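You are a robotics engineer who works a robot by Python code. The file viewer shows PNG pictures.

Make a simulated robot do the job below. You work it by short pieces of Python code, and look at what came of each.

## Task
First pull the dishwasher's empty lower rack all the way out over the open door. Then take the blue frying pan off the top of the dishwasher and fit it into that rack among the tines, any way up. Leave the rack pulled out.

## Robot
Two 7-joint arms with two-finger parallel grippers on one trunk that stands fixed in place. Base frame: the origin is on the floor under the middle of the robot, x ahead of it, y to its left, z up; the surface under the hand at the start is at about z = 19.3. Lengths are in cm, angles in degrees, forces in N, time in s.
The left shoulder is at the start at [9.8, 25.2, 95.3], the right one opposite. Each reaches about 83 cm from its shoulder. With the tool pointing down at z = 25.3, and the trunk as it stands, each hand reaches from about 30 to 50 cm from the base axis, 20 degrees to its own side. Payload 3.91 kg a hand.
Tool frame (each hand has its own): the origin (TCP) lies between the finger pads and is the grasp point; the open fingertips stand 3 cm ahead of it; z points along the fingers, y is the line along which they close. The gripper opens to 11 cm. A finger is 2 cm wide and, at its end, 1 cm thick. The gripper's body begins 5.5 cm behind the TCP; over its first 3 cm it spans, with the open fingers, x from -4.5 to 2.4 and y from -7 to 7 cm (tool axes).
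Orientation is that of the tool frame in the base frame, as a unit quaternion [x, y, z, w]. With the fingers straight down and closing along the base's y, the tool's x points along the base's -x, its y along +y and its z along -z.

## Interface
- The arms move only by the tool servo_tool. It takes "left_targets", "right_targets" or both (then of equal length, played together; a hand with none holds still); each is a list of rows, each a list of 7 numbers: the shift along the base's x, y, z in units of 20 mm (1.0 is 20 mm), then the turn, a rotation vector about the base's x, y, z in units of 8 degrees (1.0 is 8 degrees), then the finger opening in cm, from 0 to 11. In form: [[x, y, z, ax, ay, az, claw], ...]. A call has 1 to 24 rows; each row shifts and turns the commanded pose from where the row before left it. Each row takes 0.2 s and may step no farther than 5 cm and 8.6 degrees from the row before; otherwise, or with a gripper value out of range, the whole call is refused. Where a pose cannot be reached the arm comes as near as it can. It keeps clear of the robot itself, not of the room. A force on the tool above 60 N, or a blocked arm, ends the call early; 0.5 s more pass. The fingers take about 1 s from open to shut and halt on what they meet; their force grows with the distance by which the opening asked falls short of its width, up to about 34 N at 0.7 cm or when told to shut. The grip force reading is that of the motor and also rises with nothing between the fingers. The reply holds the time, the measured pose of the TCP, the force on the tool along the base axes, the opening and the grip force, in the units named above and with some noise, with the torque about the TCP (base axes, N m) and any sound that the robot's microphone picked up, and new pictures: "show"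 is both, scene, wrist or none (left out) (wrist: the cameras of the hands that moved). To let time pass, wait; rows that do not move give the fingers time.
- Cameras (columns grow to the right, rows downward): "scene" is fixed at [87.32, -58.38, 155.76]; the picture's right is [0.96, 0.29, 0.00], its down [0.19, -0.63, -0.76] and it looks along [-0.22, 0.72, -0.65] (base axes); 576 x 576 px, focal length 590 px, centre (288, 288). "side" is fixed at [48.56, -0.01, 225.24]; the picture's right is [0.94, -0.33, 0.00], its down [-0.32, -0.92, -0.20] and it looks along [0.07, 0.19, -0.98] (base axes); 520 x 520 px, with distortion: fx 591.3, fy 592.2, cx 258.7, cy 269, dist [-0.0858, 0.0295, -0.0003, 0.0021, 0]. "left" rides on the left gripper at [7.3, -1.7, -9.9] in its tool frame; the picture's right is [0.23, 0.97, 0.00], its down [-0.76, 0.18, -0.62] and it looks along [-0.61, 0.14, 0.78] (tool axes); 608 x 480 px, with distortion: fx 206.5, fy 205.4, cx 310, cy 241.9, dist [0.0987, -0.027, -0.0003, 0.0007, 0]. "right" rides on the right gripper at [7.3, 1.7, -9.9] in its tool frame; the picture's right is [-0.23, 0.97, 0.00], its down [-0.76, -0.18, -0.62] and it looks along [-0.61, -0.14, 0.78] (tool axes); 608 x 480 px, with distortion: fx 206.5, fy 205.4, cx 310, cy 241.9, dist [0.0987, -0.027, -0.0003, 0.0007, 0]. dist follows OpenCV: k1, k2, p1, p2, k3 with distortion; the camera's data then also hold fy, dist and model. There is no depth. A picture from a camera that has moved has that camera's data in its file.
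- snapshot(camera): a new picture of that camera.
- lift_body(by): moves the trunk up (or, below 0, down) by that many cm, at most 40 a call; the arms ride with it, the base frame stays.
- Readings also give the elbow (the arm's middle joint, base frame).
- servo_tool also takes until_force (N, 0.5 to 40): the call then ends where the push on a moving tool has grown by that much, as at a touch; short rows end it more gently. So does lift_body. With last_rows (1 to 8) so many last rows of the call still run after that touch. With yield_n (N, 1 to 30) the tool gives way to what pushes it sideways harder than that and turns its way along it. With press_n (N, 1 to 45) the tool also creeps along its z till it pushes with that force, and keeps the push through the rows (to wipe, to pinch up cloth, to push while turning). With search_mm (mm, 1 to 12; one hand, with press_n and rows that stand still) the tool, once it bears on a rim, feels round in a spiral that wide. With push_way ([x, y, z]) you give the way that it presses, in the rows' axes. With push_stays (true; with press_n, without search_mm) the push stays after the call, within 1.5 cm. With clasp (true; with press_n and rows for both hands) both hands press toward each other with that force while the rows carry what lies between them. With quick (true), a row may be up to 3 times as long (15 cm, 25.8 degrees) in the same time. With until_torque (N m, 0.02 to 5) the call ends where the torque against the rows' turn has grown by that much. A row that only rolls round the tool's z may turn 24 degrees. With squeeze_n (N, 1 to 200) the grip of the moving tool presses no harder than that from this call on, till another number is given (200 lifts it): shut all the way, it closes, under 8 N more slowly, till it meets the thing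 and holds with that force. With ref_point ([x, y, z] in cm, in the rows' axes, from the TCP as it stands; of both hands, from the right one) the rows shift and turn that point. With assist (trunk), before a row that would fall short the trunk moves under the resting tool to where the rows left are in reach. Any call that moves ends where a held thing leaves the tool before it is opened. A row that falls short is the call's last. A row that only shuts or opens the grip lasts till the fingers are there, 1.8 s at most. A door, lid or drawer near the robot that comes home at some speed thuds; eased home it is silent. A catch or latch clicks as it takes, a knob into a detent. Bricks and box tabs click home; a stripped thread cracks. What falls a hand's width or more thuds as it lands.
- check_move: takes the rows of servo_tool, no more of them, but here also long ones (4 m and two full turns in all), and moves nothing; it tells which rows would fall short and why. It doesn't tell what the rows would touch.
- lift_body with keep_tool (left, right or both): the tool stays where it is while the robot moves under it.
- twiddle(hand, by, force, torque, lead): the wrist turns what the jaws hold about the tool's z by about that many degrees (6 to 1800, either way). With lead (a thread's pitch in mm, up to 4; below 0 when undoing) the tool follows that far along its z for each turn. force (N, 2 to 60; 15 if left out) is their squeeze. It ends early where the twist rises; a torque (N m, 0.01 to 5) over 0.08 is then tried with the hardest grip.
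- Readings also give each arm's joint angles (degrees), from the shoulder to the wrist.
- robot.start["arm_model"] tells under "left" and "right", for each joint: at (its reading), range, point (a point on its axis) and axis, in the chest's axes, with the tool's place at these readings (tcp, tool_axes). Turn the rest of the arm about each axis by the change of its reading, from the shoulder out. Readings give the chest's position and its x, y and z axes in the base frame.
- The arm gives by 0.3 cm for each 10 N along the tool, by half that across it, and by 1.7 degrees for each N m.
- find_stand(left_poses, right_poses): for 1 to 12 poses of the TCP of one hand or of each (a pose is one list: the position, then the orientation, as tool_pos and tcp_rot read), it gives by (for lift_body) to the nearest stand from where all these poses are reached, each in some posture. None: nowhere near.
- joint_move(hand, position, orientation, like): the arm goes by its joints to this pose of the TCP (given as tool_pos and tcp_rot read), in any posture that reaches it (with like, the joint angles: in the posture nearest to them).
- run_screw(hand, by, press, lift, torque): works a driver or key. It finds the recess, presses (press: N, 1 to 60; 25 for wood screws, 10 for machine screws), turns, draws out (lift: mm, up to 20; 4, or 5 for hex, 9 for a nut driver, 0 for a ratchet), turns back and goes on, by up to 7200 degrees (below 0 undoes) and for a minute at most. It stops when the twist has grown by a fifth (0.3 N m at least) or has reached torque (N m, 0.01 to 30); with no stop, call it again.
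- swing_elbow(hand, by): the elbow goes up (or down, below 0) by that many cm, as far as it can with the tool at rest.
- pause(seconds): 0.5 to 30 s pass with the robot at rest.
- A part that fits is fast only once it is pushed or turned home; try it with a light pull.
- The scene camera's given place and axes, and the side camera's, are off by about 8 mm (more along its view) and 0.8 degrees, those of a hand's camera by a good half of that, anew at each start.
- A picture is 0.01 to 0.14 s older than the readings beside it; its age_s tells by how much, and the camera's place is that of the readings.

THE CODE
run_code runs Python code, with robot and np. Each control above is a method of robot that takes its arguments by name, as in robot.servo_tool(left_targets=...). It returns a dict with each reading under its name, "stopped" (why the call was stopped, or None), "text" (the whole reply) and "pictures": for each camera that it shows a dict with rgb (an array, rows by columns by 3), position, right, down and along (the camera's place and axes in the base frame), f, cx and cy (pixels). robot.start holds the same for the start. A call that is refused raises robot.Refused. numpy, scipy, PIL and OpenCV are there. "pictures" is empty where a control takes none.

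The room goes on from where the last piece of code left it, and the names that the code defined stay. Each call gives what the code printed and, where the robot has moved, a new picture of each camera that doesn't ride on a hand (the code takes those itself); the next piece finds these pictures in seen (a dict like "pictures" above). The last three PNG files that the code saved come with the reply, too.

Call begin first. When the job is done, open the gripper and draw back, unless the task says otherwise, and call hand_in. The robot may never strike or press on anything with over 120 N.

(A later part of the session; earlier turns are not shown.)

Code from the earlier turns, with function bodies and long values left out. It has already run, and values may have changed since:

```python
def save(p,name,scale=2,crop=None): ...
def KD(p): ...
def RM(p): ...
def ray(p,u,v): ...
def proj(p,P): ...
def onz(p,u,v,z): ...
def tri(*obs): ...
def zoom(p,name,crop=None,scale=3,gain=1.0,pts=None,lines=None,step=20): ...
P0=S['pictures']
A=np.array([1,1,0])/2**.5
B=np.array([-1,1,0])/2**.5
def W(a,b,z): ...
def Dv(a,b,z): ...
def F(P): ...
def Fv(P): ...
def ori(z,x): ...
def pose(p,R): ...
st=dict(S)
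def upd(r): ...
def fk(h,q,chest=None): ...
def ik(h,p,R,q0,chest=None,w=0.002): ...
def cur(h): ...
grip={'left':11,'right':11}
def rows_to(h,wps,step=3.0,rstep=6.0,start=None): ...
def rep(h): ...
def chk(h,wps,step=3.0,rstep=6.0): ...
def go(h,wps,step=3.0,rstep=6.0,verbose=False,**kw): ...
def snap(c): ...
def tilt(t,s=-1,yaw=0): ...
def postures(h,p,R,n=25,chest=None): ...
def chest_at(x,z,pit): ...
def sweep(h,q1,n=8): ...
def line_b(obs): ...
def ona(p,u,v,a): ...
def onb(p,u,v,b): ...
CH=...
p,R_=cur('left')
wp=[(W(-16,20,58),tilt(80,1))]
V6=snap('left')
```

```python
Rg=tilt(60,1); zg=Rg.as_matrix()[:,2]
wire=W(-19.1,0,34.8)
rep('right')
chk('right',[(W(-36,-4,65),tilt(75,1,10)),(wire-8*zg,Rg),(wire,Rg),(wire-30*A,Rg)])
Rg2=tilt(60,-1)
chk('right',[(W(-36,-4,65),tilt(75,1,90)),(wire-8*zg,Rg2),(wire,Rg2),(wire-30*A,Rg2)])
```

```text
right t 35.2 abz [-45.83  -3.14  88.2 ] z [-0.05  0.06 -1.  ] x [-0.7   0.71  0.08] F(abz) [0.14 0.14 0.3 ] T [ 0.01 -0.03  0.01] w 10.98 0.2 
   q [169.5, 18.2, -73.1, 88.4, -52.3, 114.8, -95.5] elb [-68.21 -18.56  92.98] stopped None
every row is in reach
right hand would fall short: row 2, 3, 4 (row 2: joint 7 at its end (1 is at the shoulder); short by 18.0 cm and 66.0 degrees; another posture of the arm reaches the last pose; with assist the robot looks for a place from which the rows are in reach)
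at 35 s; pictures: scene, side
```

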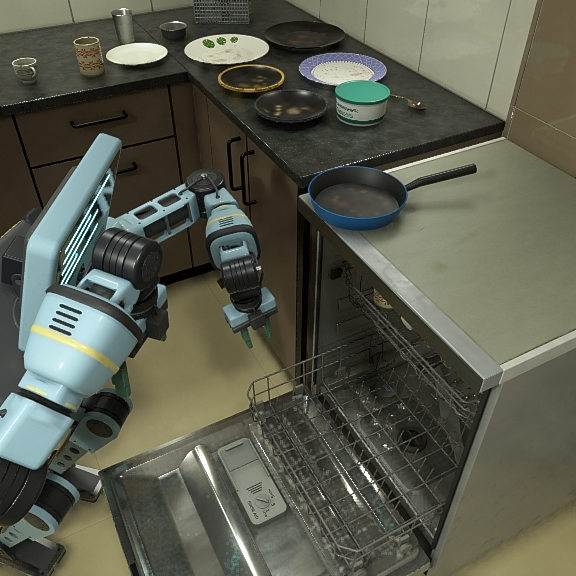

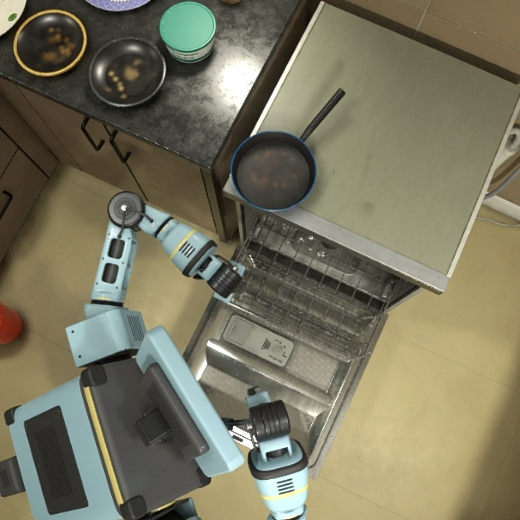

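```python
go('left',[(W(-17,25,62),None)])
grip['right']=4.5
go('right',[(W(-36,-4,65),tilt(75,1,10)),(wire-8*zg,Rg)],step=2.5)
V7=snap('right'); zoom(V7,'a.png',(100,0,500,330),3,gain=1.3,step=10,lines=[[W(-19.1,20,34.8),W(-19.1,-20,34.8)]],pts=[W(-19.1,b,34.8) for b in (14.7,8.8,2.9,0,-2.9,-8.8)])
```

```text
["left joints allow a turn about the tool's z of: [180.0, -160.0]"]
left t 36.2 abz [-16.73  25.07  61.95] z [ 0.17  0.   -0.99] x [0. 1. 0.] F(abz) [0.42 0.42 0.6 ] T [ 0.02 -0.01  0.01] w 3.99 0.0 
   q [-22.4, 105.5, 81.1, 132.4, 91.3, -96.3, 11.8] elb [-15.98  55.41  77.93] stopped None
["right joints allow a turn about the tool's z of: [250.0, -140.0]"]
right t 41.1 abz [-23.12   0.01  41.69] z [ 0.5   0.   -0.87] x [-0.  1. -0.] F(abz) [ 0.57 -0.57  0.1 ] T [-0.06 -0.05 -0.03] w 4.45 0.1 
   q [123.6, 2.2, -101.5, 82.1, -124.8, 54.2, -42.9] elb [-57.73 -15.95  66.01] stopped None
at 41 s; pictures: scene, side, a.png
```

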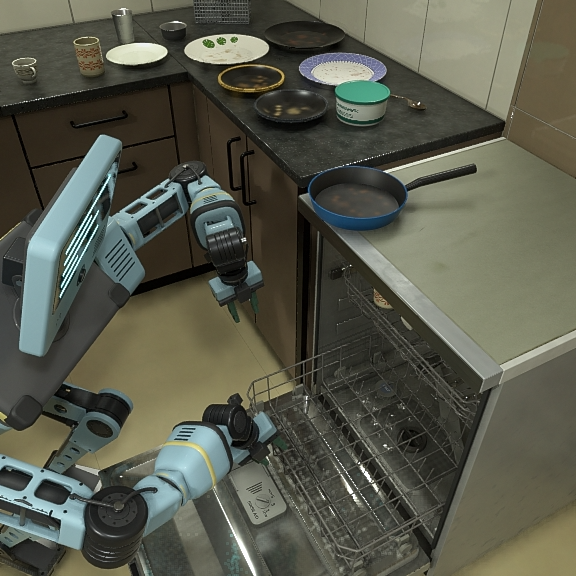

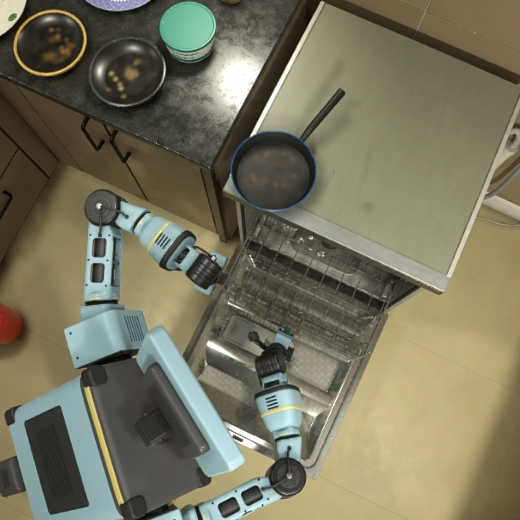

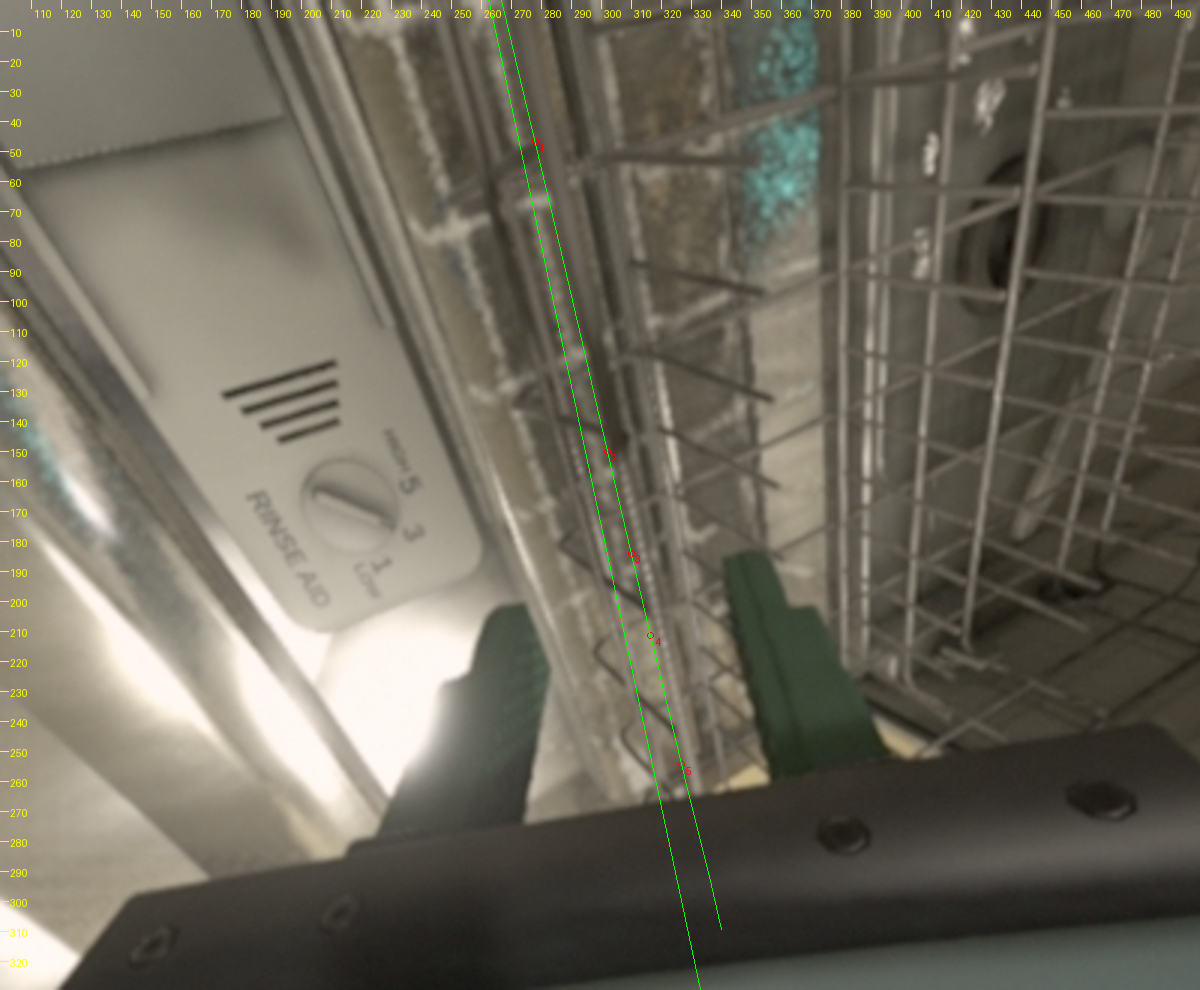

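```python
r=go('right',[(wire-0.4*zg,Rg,4.5)],step=1,until_force=4)
V8=snap('right'); zoom(V8,'a.png',(200,100,460,330),3.5,gain=1.3,step=10)
if not r['stopped']:
    r=upd(robot.servo_tool(right_targets=[[0,0,0,0,0,0,0]])); grip['right']=0; rep('right')
    V8=snap('right'); zoom(V8,'b.png',(200,100,460,330),3.5,gain=1.3,step=10)
```

```text
["right joints allow a turn about the tool's z of: [250.0, -130.0]"]
right t 44.5 abz [-19.1    0.12  35.02] z [ 0.5   0.01 -0.87] x [-0.  1.  0.] F(abz) [ 0.64  0.35 -1.  ] T [0.01 0.01 0.  ] w 4.45 0.1 
   q [116.2, -6.8, -103.0, 60.7, -123.0, 45.3, -52.8] elb [-55.7  -10.74  62.32] stopped None
right t 45.2 abz [-19.04   0.06  35.2 ] z [ 0.5   0.   -0.86] x [0. 1. 0.] F(abz) [ 2.47 -1.48  1.7 ] T [ 0.   -0.04  0.03] w 0.48 34.1 
   q [116.2, -6.9, -102.9, 60.7, -123.3, 45.5, -52.1] elb [-55.7  -10.74  62.32] stopped None
at 45 s; pictures: scene, side, a.png, b.png
```

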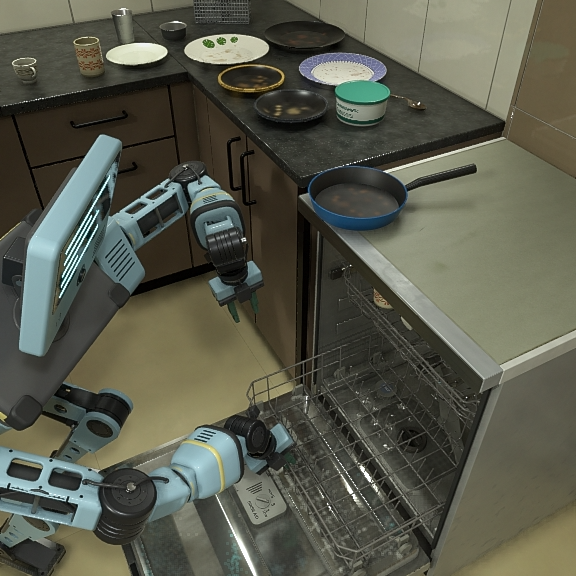

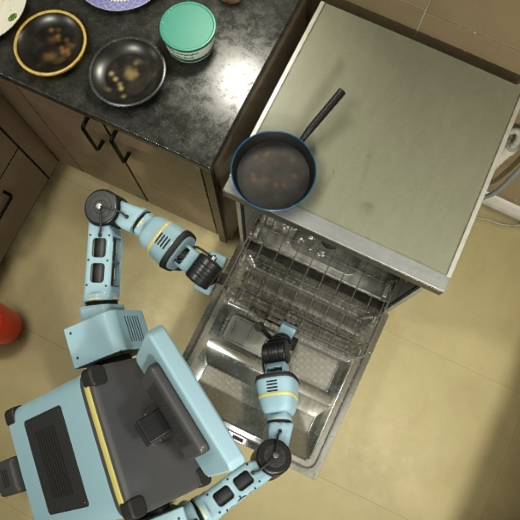

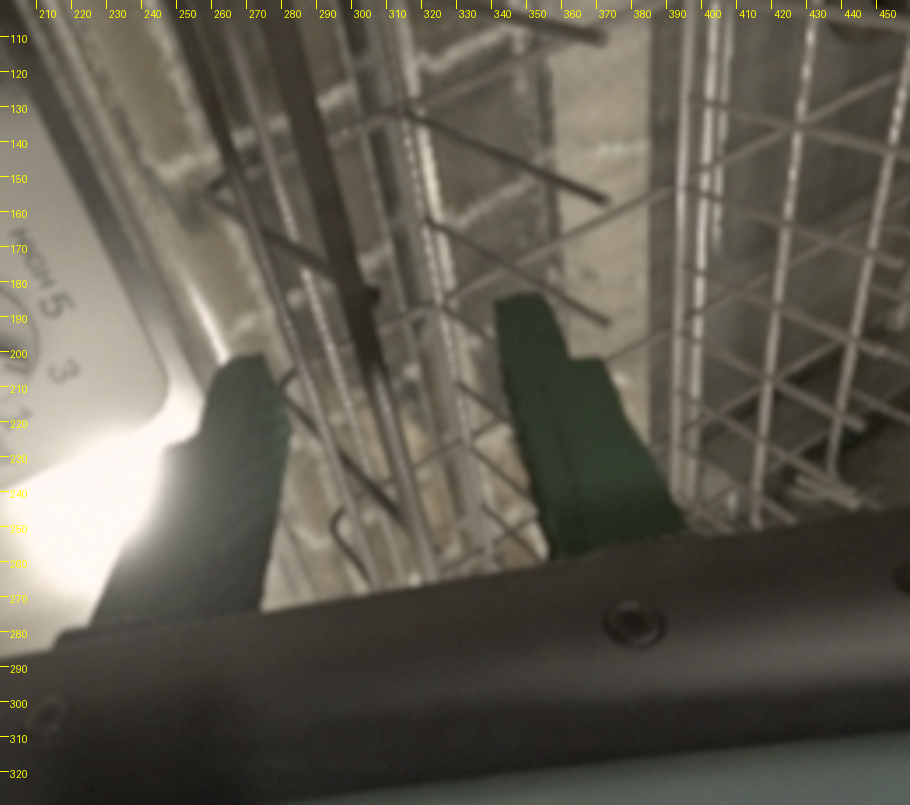

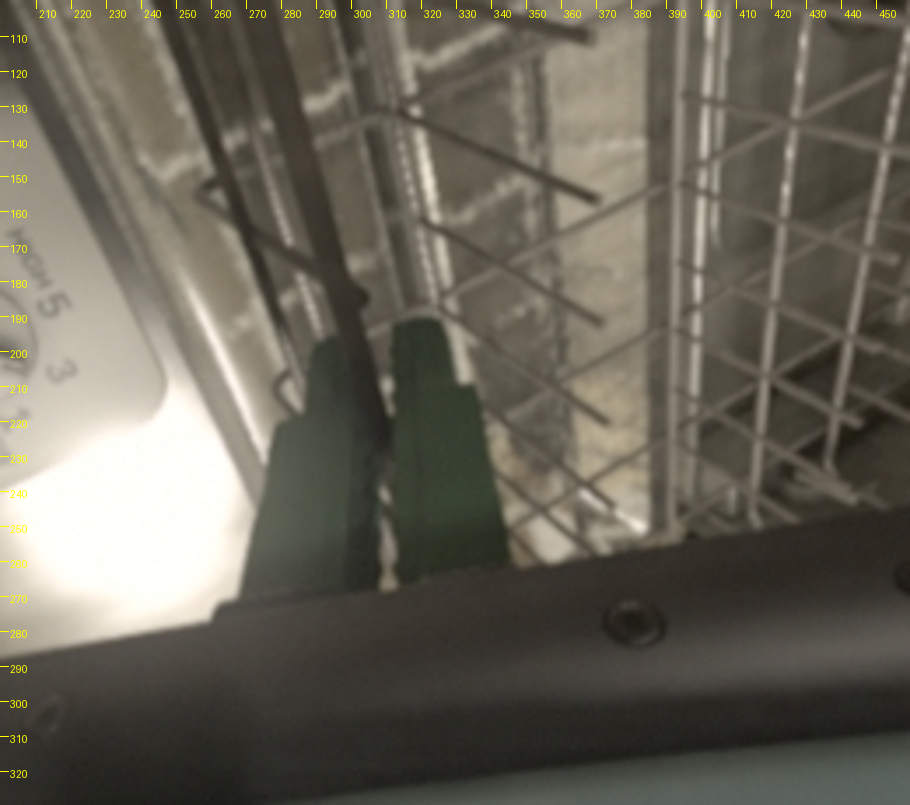

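```python
p,R_=cur('right')
go('right',[(p-15*A,None)],step=1,until_force=15,yield_n=6)
print('foot',onz(seen['scene'],92,490,2),onz(seen['scene'],55,555,2))
for y in (12,16,20):
    o,d=ray(seen['scene'],112,410); P=o+d*(y-o[1])/d[1]; print('knee',P,F(P))
print(robot.find_stand(right_poses=[pose(W(a,0,35.2),R_) for a in (-34,-42,-50)])['text'])
for hgt in (-15,-10,0):
    q=np.array(st['right_joint angles']); out=[]
    for a in (-34,-42,-50):
        q,e=ik('right',W(a,0,35.2),R_,q,CH[hgt],w=0.0005); out.append((round(float(e),1),np.round(q)))
    print(hgt,out)
```

```text
["right joints allow a turn about the tool's z of: [250.0, -190.0]"]
right t 51.6 abz [-34.18   0.06  34.98] z [ 0.51 -0.   -0.86] x [0. 1. 0.] F(abz) [1.48 0.78 3.6 ] T [-0.13 -0.13  0.02] w 0.48 33.8 
   q [114.6, 16.1, -105.9, 102.3, -144.5, 56.2, -30.1] elb [-65.32 -20.02  60.85] stopped None
foot [ 7.47 10.76  2.  ] [ 8.18 -8.49  2.  ]
knee [22.14 12.   42.86] [-50.81  27.34  42.86]
knee [18.44 16.   36.44] [-50.6   32.78  36.44]
knee [14.73 20.   30.02] [-50.39  38.23  30.02]
by: 0.0
-15 [(0.0, array([ 109.,   14., -108.,   92., -146.,   49.,  -32.])), (0.0, array([ 107.,   25., -110.,  108., -156.,   54.,  -27.])), (0.0, array([  78.,   38.,  -84.,  121., -164.,   63.,  -48.]))]
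-10 [(0.0, array([ 104.,   10., -110.,   81., -147.,   42.,  -34.])), (0.0, array([ 100.,   22., -110.,   97., -158.,   47.,  -28.])), (0.4, array([  64.,   34.,  -72.,  110., -164.,   57.,  -61.]))]
0 [(0.0, array([  88.,   -3., -115.,   44., -135.,   21.,  -49.])), (0.0, array([  83.,   13., -107.,   68., -159.,   30.,  -37.])), (0.0, array([  47.,   20.,  -56.,   83., -164.,   42.,  -83.]))]
at 52 s; pictures: scene, side
```

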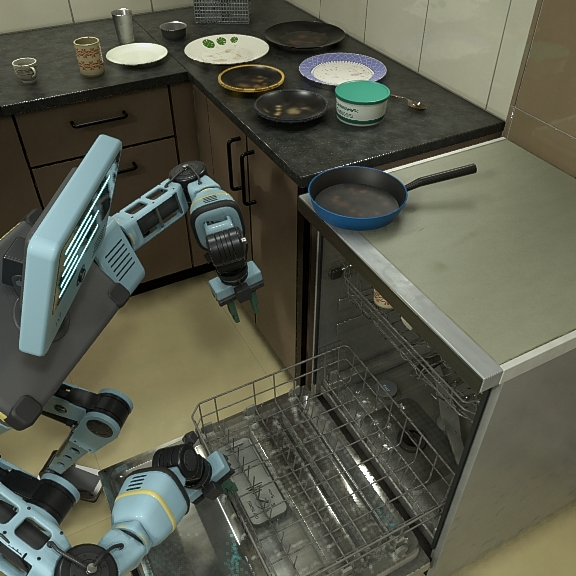

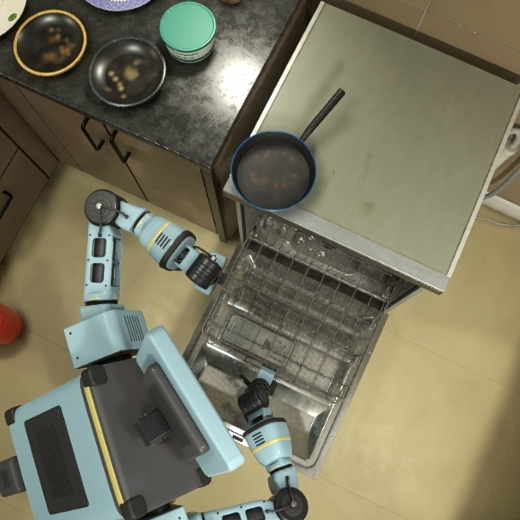

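```python
r=upd(robot.servo_tool(right_targets=[[0,0,0,0,0,0,2.5]])); rep('right')
r=upd(robot.lift_body(by=10,keep_tool='right')); print(r['text']); rep('right'); rep('left')
r=upd(robot.servo_tool(right_targets=[[0,0,0,0,0,0,0]])); grip['right']=0; rep('right')
p,R_=cur('right'); chk('right',[(p-16*A,None)],step=1)
```

```text
right t 53.2 abz [-34.22   0.06  34.96] z [ 0.5  -0.   -0.86] x [ 0.  1. -0.] F(abz) [-0.    0.14 -0.9 ] T [ 0.    0.01 -0.01] w 2.47 0.0 
   q [114.6, 16.2, -106.0, 102.3, -144.5, 56.3, -30.1] elb [-65.32 -20.02  60.85] stopped None
clock: 55.5
left_tool_pos: [47.87, 34.33, 71.9]
left_tcp_rot: [0.382, 0.92, 0.08, 0.032]
left_contact_force: [-0.4, 0.0, 0.9]
left_ft_torque: [-0.02, 0.01, 0.02]
left_width: 3.99
left_finger_force: 0.1
left_joint angles: [10.9, 117.8, 37.3, 127.1, 98.8, -78.1, 8.3]
left_elbow: [24.3, 53.65, 96.72]
right_tool_pos: [53.18, 4.44, 34.98]
right_tcp_rot: [0.372, 0.892, 0.239, 0.097]
right_contact_force: [0.0, 0.2, 0.2]
right_ft_torque: [0.01, 0.0, 0.02]
right_width: 2.47
right_finger_force: 0.0
right_joint angles: [104.5, 11.2, -109.8, 83.3, -146.9, 43.3, -33.7]
right_elbow: [41.16, -29.1, 66.24]
trunk travel left (down, up): [-10.8, 40.6]
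chest position: [11.49, 0.01, 85.2]
chest axes: [[0.7132, 0.0001, -0.701], [0.0, 1.0, 0.0002], [0.701, -0.0001, 0.7132]]
right t 55.5 abz [-34.21   0.04  34.98] z [ 0.5   0.   -0.87] x [0. 1. 0.] F(abz) [0.14 0.14 0.2 ] T [ 0.01 -0.01  0.02] w 2.47 0.0 
   q [104.5, 11.2, -109.8, 83.3, -146.9, 43.3, -33.7] elb [-66.43 -15.17  66.24] stopped None
left t 55.5 abz [-16.83  24.93  71.9 ] z [ 0.17  0.   -0.99] x [0. 1. 0.] F(abz) [-0.28  0.28  0.9 ] T [-0.01  0.02  0.02] w 3.99 0.1 
   q [10.9, 117.8, 37.3, 127.1, 98.8, -78.1, 8.3] elb [-19.83  55.26  96.72] stopped None
right t 56.0 abz [-34.32   0.21  35.15] z [ 0.5   0.01 -0.87] x [-0.    1.    0.01] F(abz) [0.07 0.07 0.  ] T [-0.01 -0.02  0.02] w 0.52 33.9 
   q [104.5, 11.2, -109.8, 83.4, -146.9, 43.3, -33.7] elb [-66.33 -15.22  66.22] stopped None
right hand would fall short: row 15 (row 15: joint 5 at its end (1 is at the shoulder); short by 0.5 cm and 0.0 degrees; another posture of the arm reaches the last pose; with assist the robot looks for a place from which the rows are in reach)
at 56 s; pictures: scene, side
```

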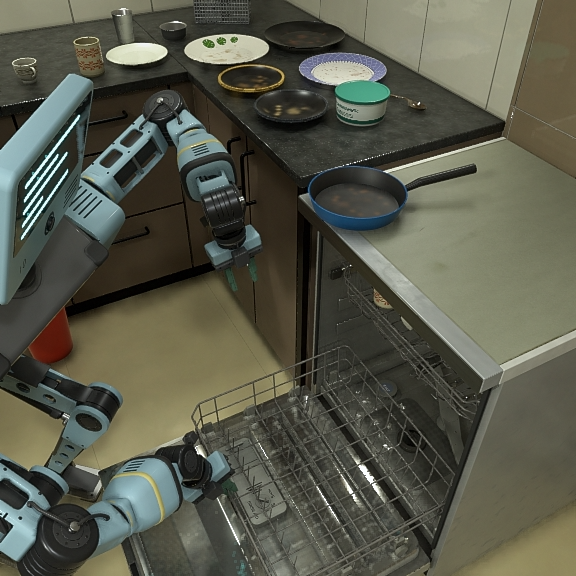

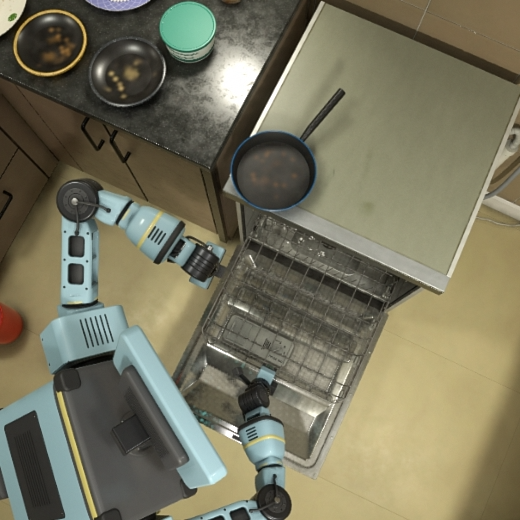

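```python
p,R_=cur('right')
r=go('right',[(p-13*A,None)],step=0.6,until_force=8)
r=upd(robot.pause(seconds=0.5)); rep('right')
```

```text
clock: 62.1
left_tool_pos: [47.84, 34.34, 71.94]
left_tcp_rot: [0.382, 0.92, 0.08, 0.032]
left_contact_force: [0.0, 0.1, -0.1]
left_ft_torque: [0.0, 0.0, 0.02]
left_width: 3.99
left_finger_force: 0.0
left_joint angles: [10.7, 117.8, 37.3, 127.1, 98.6, -78.0, 8.4]
left_elbow: [24.39, 53.46, 96.93]
right_tool_pos: [44.18, -4.61, 35.22]
right_tcp_rot: [0.369, 0.892, 0.24, 0.099]
right_contact_force: [0.4, 0.1, 1.2]
right_ft_torque: [0.02, -0.11, 0.03]
right_width: 0.51
right_finger_force: 34.1
right_joint angles: [95.0, 30.3, -106.6, 107.2, -163.8, 51.3, -30.3]
right_elbow: [35.74, -39.55, 64.1]
right joints allow a turn about the tool's z of: [240.0, -140.0]
trunk travel left (down, up): [-10.9, 40.6]
chest position: [11.49, -0.04, 85.31]
chest axes: [[0.7142, 0.0, -0.6999], [0.0, 1.0, 0.0], [0.6999, 0.0, 0.7142]]
stopped in row 22 (right hand): the force on the tool changed by as much as was asked; the commanded pose now lies on the row's line, as far along as the tool got
right t 62.1 abz [-46.97   0.01  35.22] z [ 0.5   0.   -0.87] x [-0.  1.  0.] F(abz) [ 0.35 -0.21  1.2 ] T [-0.06 -0.09  0.03] w 0.51 34.1 
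   q [95.0, 30.3, -106.6, 107.2, -163.8, 51.3, -30.3] elb [-77.65 -18.73  64.1 ] stopped stopped in row 22 (right hand): the force on the tool changed by as much as was asked; the commanded pose now lies on the row's line, as far along as the tool got
right t 62.6 abz [-46.97   0.01  35.22] z [ 0.5   0.   -0.87] x [-0.  1.  0.] F(abz) [0.99 0.   0.8 ] T [-0.02 -0.08  0.02] w 0.51 34.4 
   q [95.0, 30.3, -106.6, 107.2, -163.8, 51.3, -30.3] elb [-77.65 -18.73  64.1 ] stopped None
at 63 s; pictures: scene, side
```

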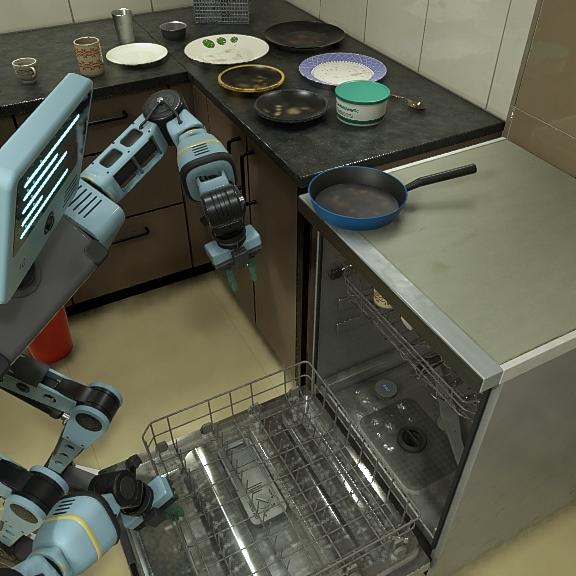

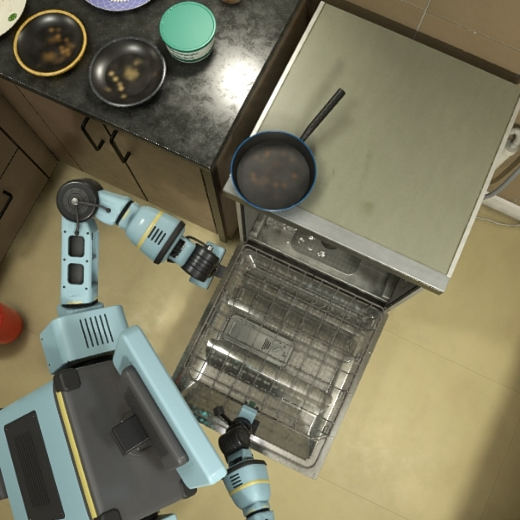

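```python
p,R_=cur('right')
d=list(-0.1*A/2)
r=upd(robot.servo_tool(right_targets=[d+[0,0,0,0]]*5+[[0]*7]*3)); rep('right')
d=list(0.1*A/2)
r=upd(robot.servo_tool(right_targets=[d+[0,0,0,0]]*4+[[0]*7]*3)); rep('right')
```

```text
right t 64.3 abz [-46.97   0.01  35.22] z [ 0.51 -0.   -0.86] x [-0.  1. -0.] F(abz) [14.92  0.64  0.2 ] T [-0.08  0.04 -0.05] w 0.51 34.6 
   q [91.0, 31.3, -101.8, 107.4, -163.8, 52.3, -34.7] elb [-79.08 -18.01  62.82] stopped None
right t 65.8 abz [-46.97   0.01  35.22] z [ 0.5  -0.   -0.86] x [-0.  1. -0.] F(abz) [3.61 0.35 0.1 ] T [-0.06 -0.11  0.  ] w 0.51 34.1 
   q [91.0, 31.3, -101.7, 107.3, -163.6, 52.3, -34.8] elb [-79.08 -18.01  62.82] stopped None
at 66 s; pictures: scene, side
```

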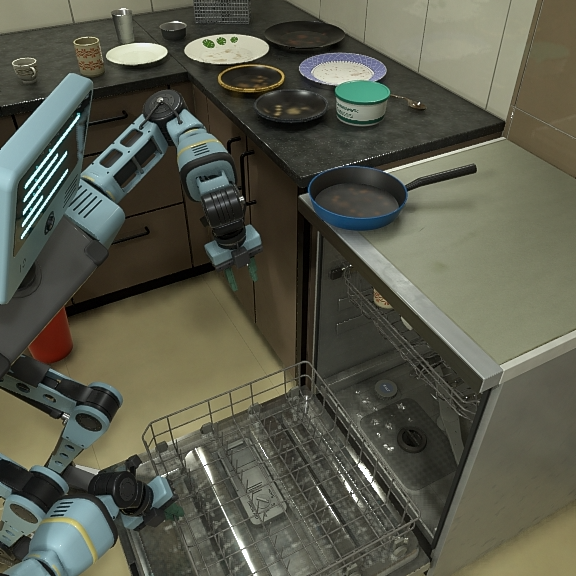

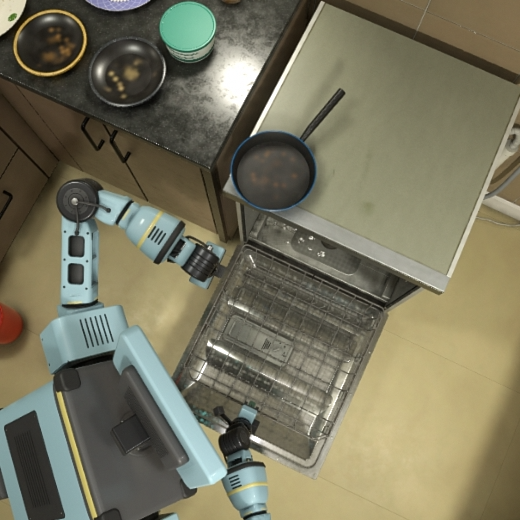

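```python
r=upd(robot.servo_tool(right_targets=[[0,0,0,0,0,0,4.0]])); grip['right']=4.0; rep('right')
p,R_=cur('right')
wp=[(p+Dv(-1.5,0,6),None)]; chk('right',wp,step=1.5)
go('right',wp,step=1.5,until_force=6)
G1=snap('right'); zoom(G1,'a.png',(200,0,608,300),3,gain=1.3,step=10)
wp=[(W(-36,-2,46),tilt(70,1),11)]; chk('right',wp); go('right',wp)
G2=snap('right'); zoom(G2,'b.png',(150,0,608,300),2.7,gain=1.3,step=10)
zoom(snap('scene'),'c.png',(130,350,440,576),4,gain=1.3,step=10)
```

```text
right t 66.6 abz [-47.18  -0.03  35.07] z [ 0.5  -0.   -0.86] x [-0.  1. -0.] F(abz) [-0.14  0.57  0.2 ] T [0.02 0.01 0.01] w 3.99 0.1 
   q [91.0, 31.5, -101.8, 107.5, -163.7, 52.3, -34.8] elb [-79.11 -18.23  62.93] stopped None
every row is in reach
["right joints allow a turn about the tool's z of: [250.0, -170.0]"]
right t 69.5 abz [-48.71  -0.01  41.25] z [ 0.5  -0.   -0.86] x [-0.  1. -0.] F(abz) [-0.    0.14 -0.2 ] T [-0.05 -0.04 -0.05] w 3.99 0.0 
   q [94.5, 36.2, -99.8, 119.8, -160.0, 59.9, -35.4] elb [-80.68 -20.05  65.07] stopped None
every row is in reach
["right joints allow a turn about the tool's z of: [260.0, -160.0]"]
right t 71.0 abz [-35.91  -1.97  45.87] z [ 0.34  0.   -0.94] x [-0.  1.  0.] F(abz) [ 0.21 -0.07 -0.8 ] T [0.04 0.02 0.05] w 10.97 0.0 
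   q [107.6, 17.5, -93.1, 97.0, -129.6, 67.0, -49.6] elb [-68.13 -18.04  68.93] stopped None
at 71 s; pictures: scene, side, a.png, b.png, c.png
```

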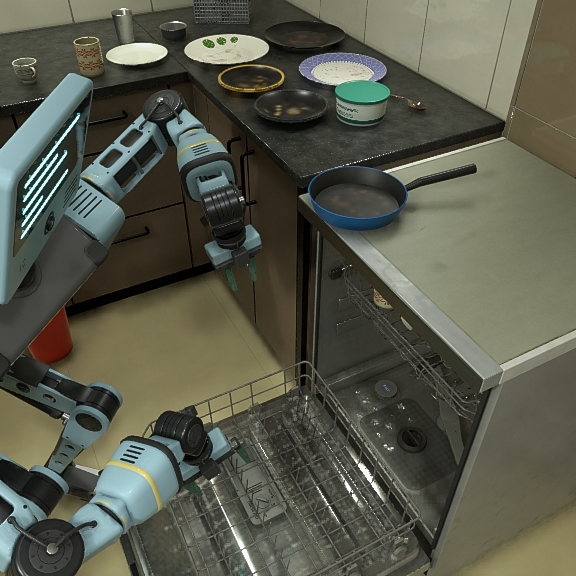

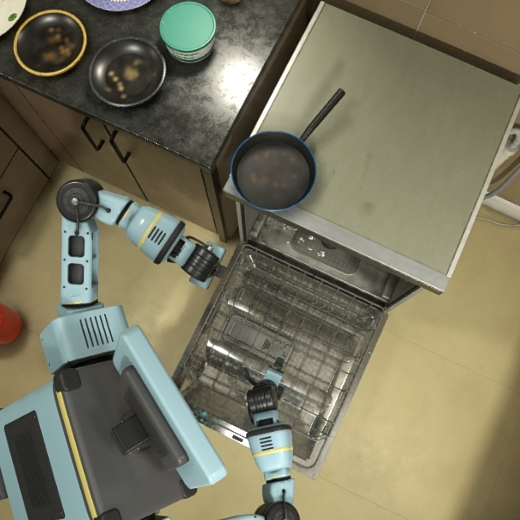

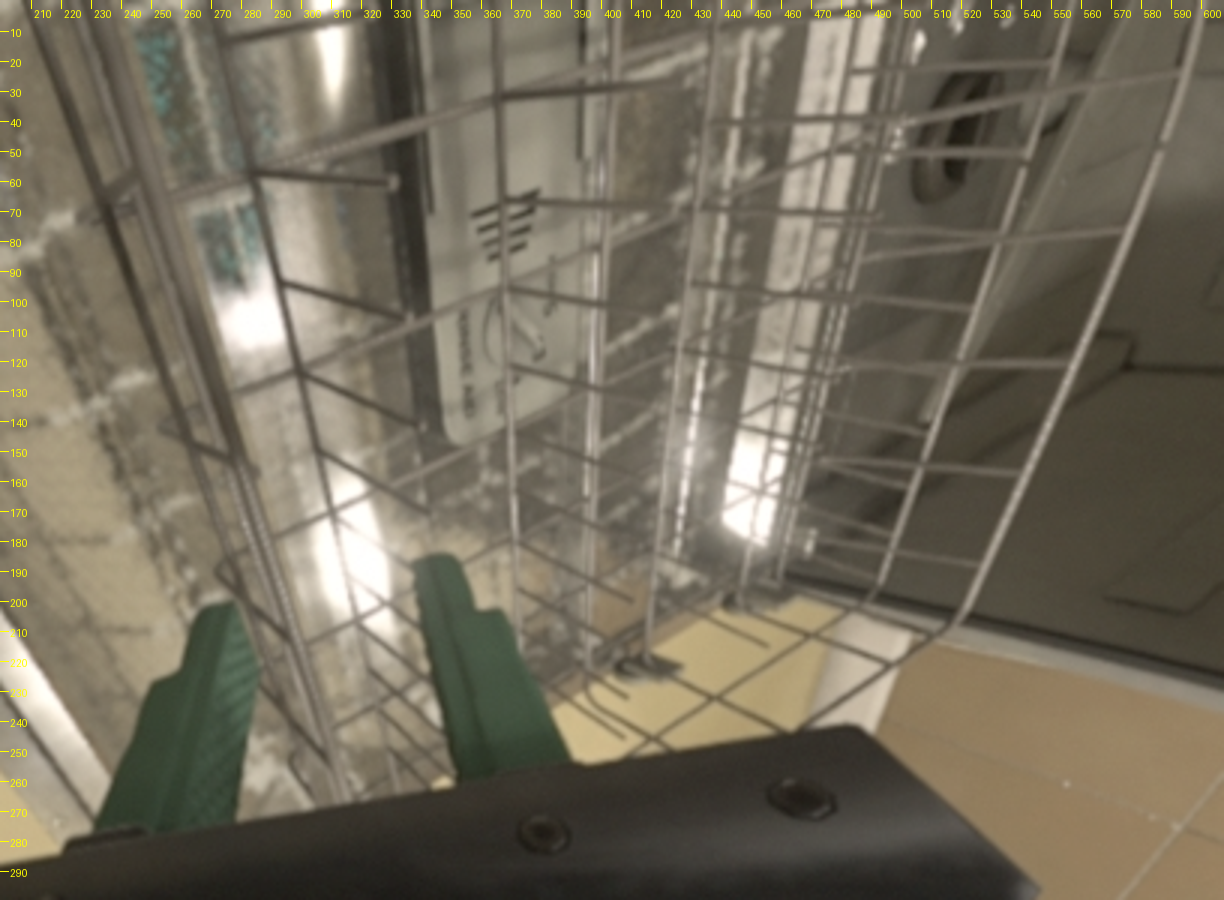

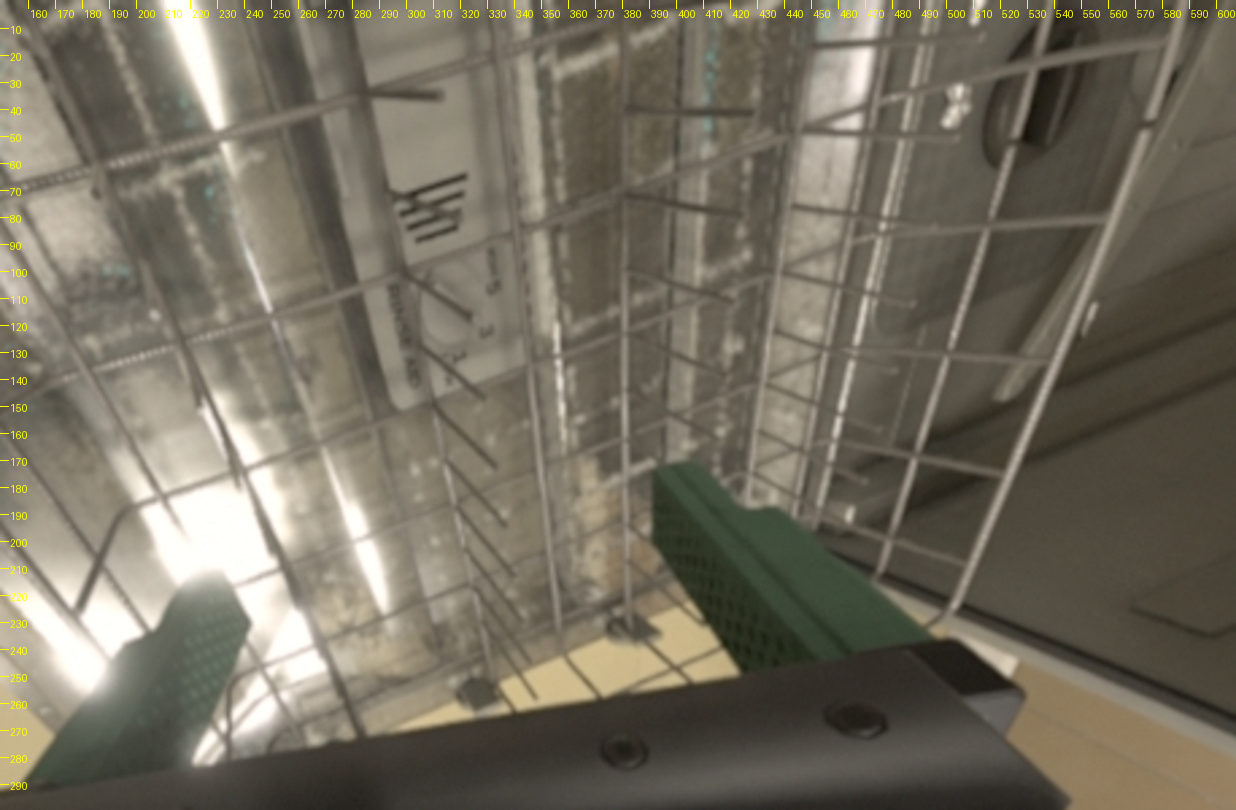

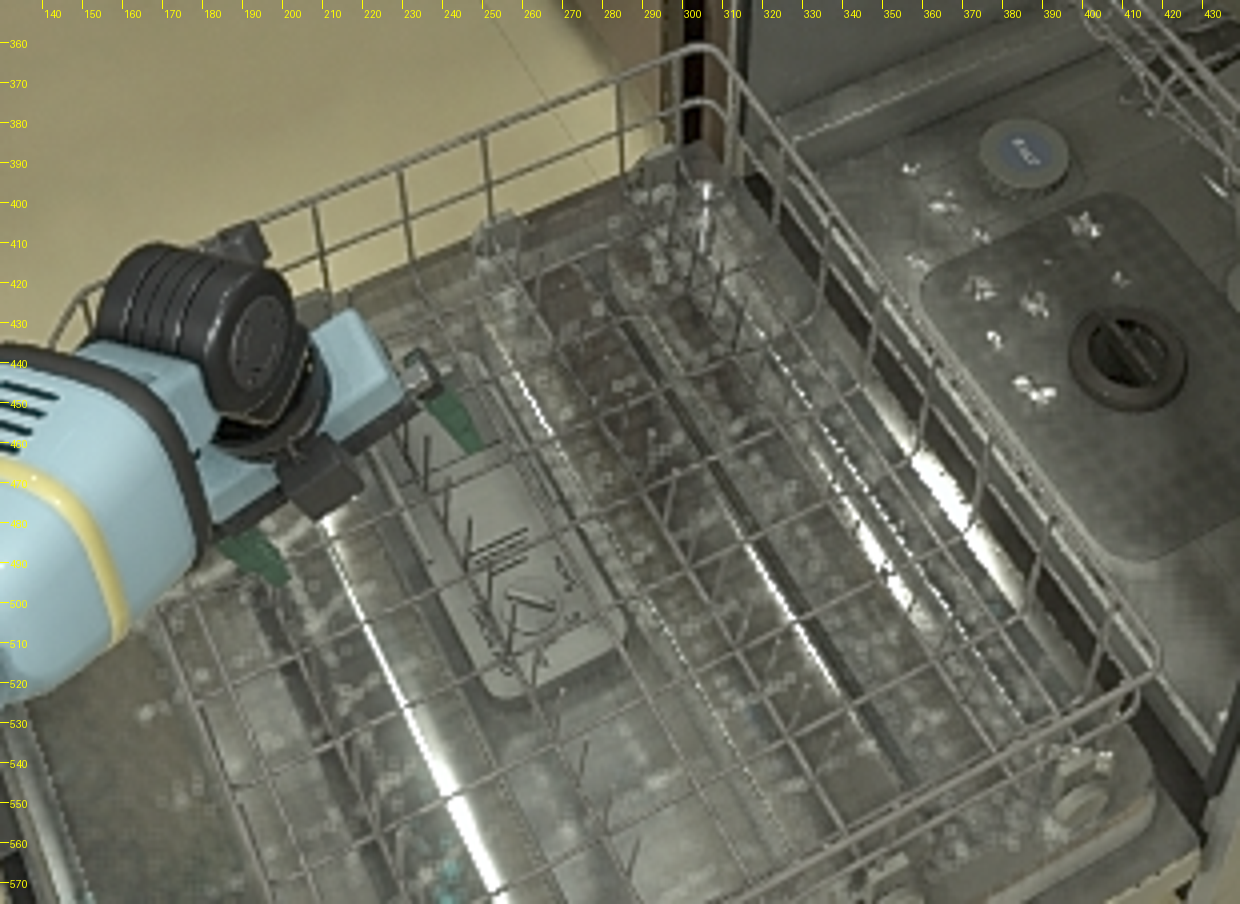

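```python
rowsobs={
'r1 base':([(284,57),(293,94),(300,124),(306,149)],[(187,62),(218,126),(249,200)]),
'r2 base':([(366,32),(368,66),(369,95),(371,160)],[(285,34),(299,100),(310,149)]),
'r2 tip':([(433,28),(411,200)],[(313,35),(324,117),(329,148),(337,193)]),
'mid':([(403,20),(399,100),(396,200)],[(335,30),(345,130),(356,225)]),
'r3 base':([(436,41),(433,68),(430,94),(417,200)],[(381,39),(381,72),(381,123)]),
'r3 tip':([(505,39),(494,71)],[(429,41),(424,78),(420,111),(417,138)]),
'r4 base':([(482,23),(478,50),(447,195)],[(450,16),(446,48),(442,76),(430,160)]),
'r4 tip':([(551,20),(543,51),(523,103),(508,145)],[(514,14),(506,50),(489,112),(482,137)]),
'back top':([(595,24),(576,77),(556,121),(526,187)],[(584,16),(562,81),(539,133),(508,208)]),
'back mid':([(555,5),(533,79),(497,182)],[(535,10),(516,83),(480,200)]),
}
for k,(o1,o2) in rowsobs.items():
    x,res=line_b([(G1,u,v) for u,v in o1]+[(G2,u,v) for u,v in o2]); print(k,x,res)
for u,v in [(284,57),(293,94),(300,124),(306,149),(311,170)]: print(F(onz(G1,u,v,25)))
for u,v in [(331,60),(335,106),(339,142),(343,171)]: print('tip',ona(G1,u,v,-39))
for u,v in [(285,34),(299,100),(305,127),(310,149),(314,168),(319,187)]: print(F(onz(G2,u,v,25)))
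for u,v in [(313,35),(324,117),(329,148),(333,172),(337,193)]: print('tip',ona(G2,u,v,-28))
```

```text
r1 base [-39.28  24.16] [ 0.08  0.01 -0.02 -0.06 -0.08 -0.19  0.26]
r2 base [-28.34  24.  ] [ 0.11 -0.01 -0.04 -0.06  0.01  0.03 -0.04]
r2 tip [-28.48  32.32] [-0.17  0.17 -0.06  0.07  0.05 -0.06]
mid [-22.21  23.6 ] [ 0.09  0.09 -0.18  0.05  0.04 -0.1 ]
r3 base [-16.62  24.17] [ 0.05  0.01 -0.03 -0.03  0.01  0.   -0.02]
r3 tip [-17.26  32.66] [-0.13  0.13 -0.1  -0.01  0.04  0.06]
r4 base [-6.45 23.84] [ 0.15 -0.03 -0.12  0.05  0.   -0.   -0.06]
r4 tip [-6.22 31.9 ] [-0.04 -0.18  0.09  0.12  0.04 -0.04 -0.01 -0.  ]
back top [ 0.91 34.1 ] [-0.13 -0.1   0.08  0.16 -0.09 -0.1   0.1   0.09]
back mid [ 0.81 29.15] [ 0.08  0.   -0.07  0.17 -0.01 -0.17]
[-39.77   8.75  25.  ]
[-39.7    5.82  25.  ]
[-39.67   2.99  25.  ]
[-39.62   0.2   25.  ]
[-39.58  -2.52  25.  ]
tip [-39.     7.45  31.75]
tip [-39.     4.4   31.55]
tip [-39.     1.38  31.5 ]
tip [-39.    -1.58  31.58]
[-28.64   8.75  25.  ]
[-28.66   3.1   25.  ]
[-28.63   0.15  25.  ]
[-28.59  -2.64  25.  ]
[-28.6   -5.37  25.  ]
[-28.46  -8.53  25.  ]
tip [-28.     7.54  31.25]
tip [-28.     1.44  30.87]
tip [-28.    -1.71  30.92]
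tip [-28.    -4.59  31.  ]
tip [-28.    -7.45  31.23]
at 71 s; pictures: none, as the robot has not moved
```

```python
wp=[(W(-50,-20,60),tilt(60,1,-20))]; chk('right',wp); go('right',wp)
r=upd(robot.lift_body(by=8)); rep('left'); rep('right'); print(st['chest position'],st['trunk travel left (down, up)'])
zoom(P0['scene'],'a.png',(295,150,490,240),6,gain=1.2,step=10)
zoom(P0['side'],'b.png',(200,80,360,220),7,gain=1.2,step=10)
```

```text
every row is in reach
["right joints allow a turn about the tool's z of: [270.0, -150.0]"]
right t 73.3 abz [-49.88 -20.01  59.82] z [ 0.47 -0.17 -0.87] x [ 0.34  0.94 -0.  ] F(abz) [ 0.21 -0.35 -0.6 ] T [-0.03 -0.   -0.01] w 10.97 0.1 
   q [115.6, 57.6, -82.4, 124.1, -124.1, 66.6, -44.5] elb [-88.89 -25.1   77.79] stopped None
left t 74.9 abz [-16.91  25.03  79.96] z [ 0.17  0.   -0.99] x [0. 1. 0.] F(abz) [ 0.92 -0.21  0.9 ] T [ 0.01 -0.01  0.  ] w 3.99 0.0 
   q [8.2, 126.9, 28.1, 122.2, 102.4, -67.7, 5.3] elb [-22.22  53.95 109.44] stopped None
right t 74.9 abz [-49.97 -19.91  68.02] z [ 0.47 -0.17 -0.87] x [ 0.34  0.94 -0.  ] F(abz) [0.92 0.07 0.7 ] T [-0.01 -0.    0.  ] w 10.97 0.0 
   q [90.9, 50.7, -58.2, 118.1, -127.5, 75.8, -56.0] elb [-89.06 -20.82  79.43] stopped None
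[8.96, -0.02, 94.1] [-18.9, 32.6]
at 75 s; pictures: scene, side, a.png, b.png
```

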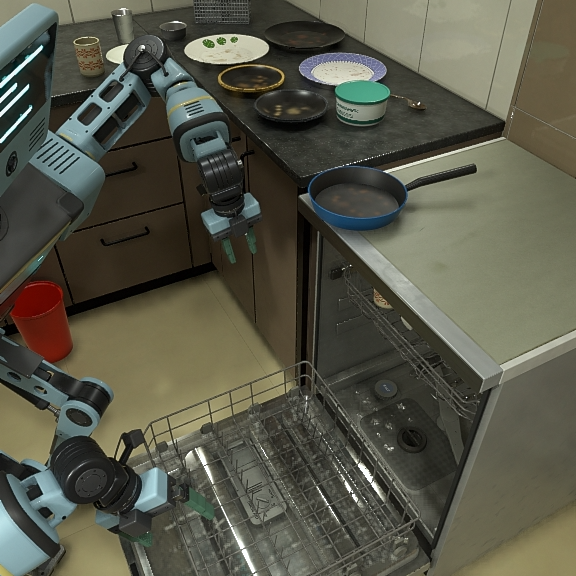

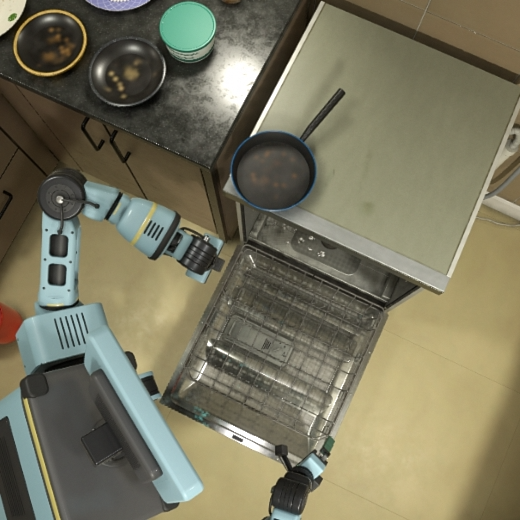

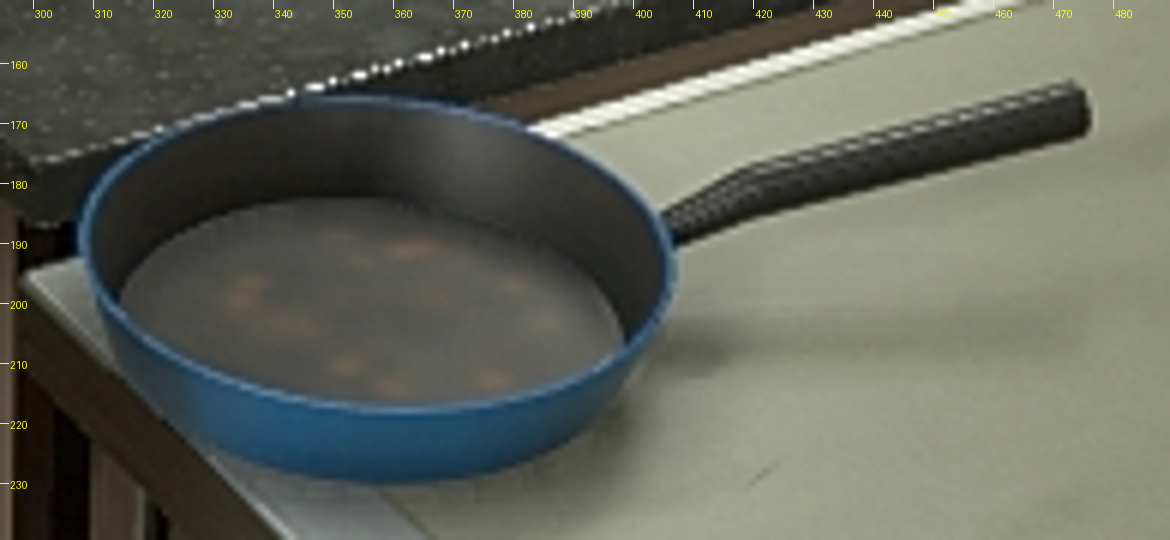

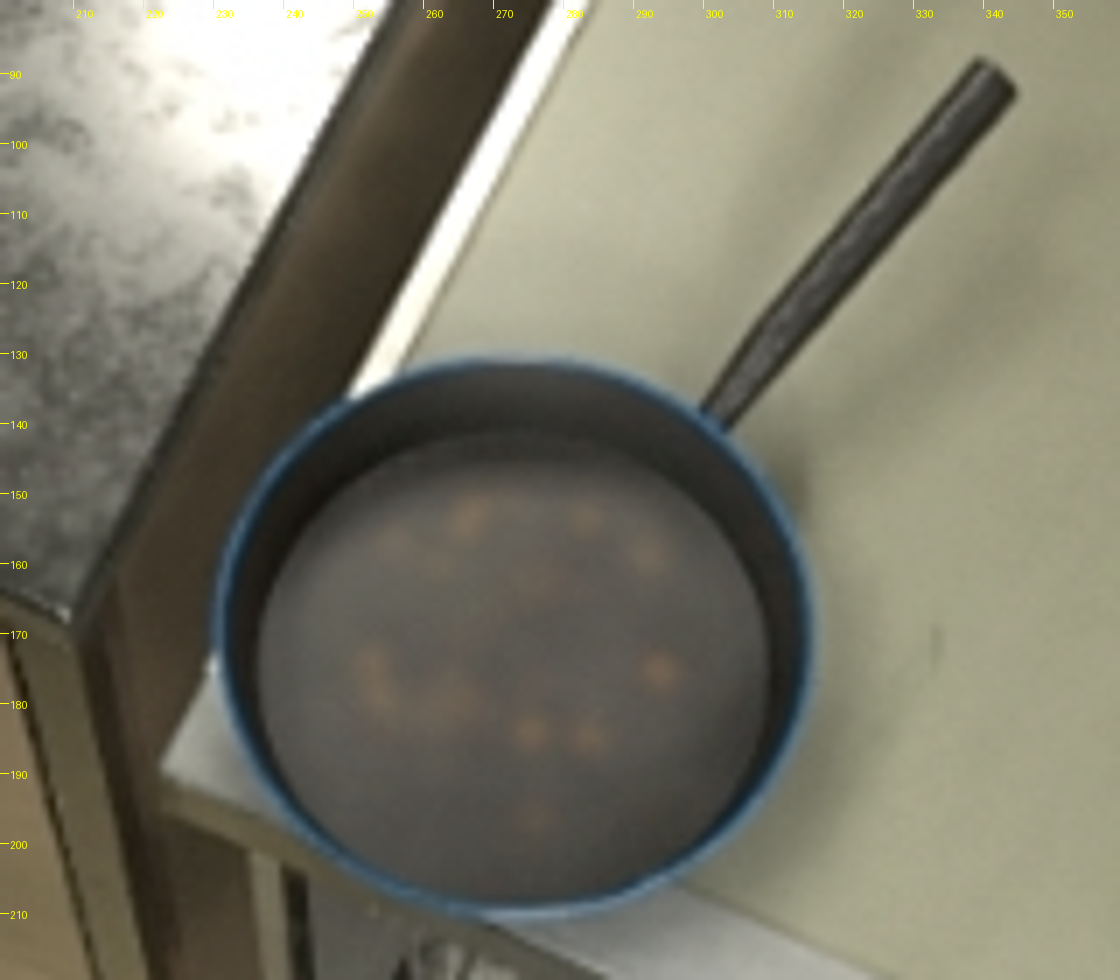

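```python
grip['left']=11
wp=[(W(-17,25,92),tilt(65,1)),(W(-9,22,94),tilt(45,1))]; chk('left',wp); go('left',wp)
H1=snap('left'); zoom(H1,'a.png',(150,0,608,330),2.7,gain=1.2,step=10)
wp=[(W(-3,22,100),tilt(55,1)),(W(4,22,100),tilt(65,1))]; chk('left',wp); go('left',wp)
H2=snap('left'); zoom(H2,'b.png',(150,0,608,330),2.7,gain=1.2,step=10)
```

```text
every row is in reach
["left joints allow a turn about the tool's z of: [180.0, -160.0]"]
left t 77.1 abz [-8.97 21.93 93.93] z [ 0.71 -0.   -0.7 ] x [ 0.  1. -0.] F(abz) [-0.57 -0.57  0.9 ] T [ 0.02  0.02 -0.02] w 10.96 0.0 
   q [15.5, 135.4, 33.2, 117.4, 80.7, -77.6, 11.8] elb [-24.95  51.94 114.74] stopped None
every row is in reach
["left joints allow a turn about the tool's z of: [140.0, -200.0]"]
left t 78.7 abz [  3.75  21.93 100.05] z [ 0.42 -0.   -0.91] x [ 0.01  1.   -0.  ] F(abz) [ 0.   -0.57  0.4 ] T [-0.06 -0.    0.03] w 10.96 0.0 
   q [0.8, 138.8, 42.6, 67.8, 105.0, -83.1, -32.3] elb [-22.71  46.4  111.95] stopped None
at 79 s; pictures: scene, side, a.png, b.png
```

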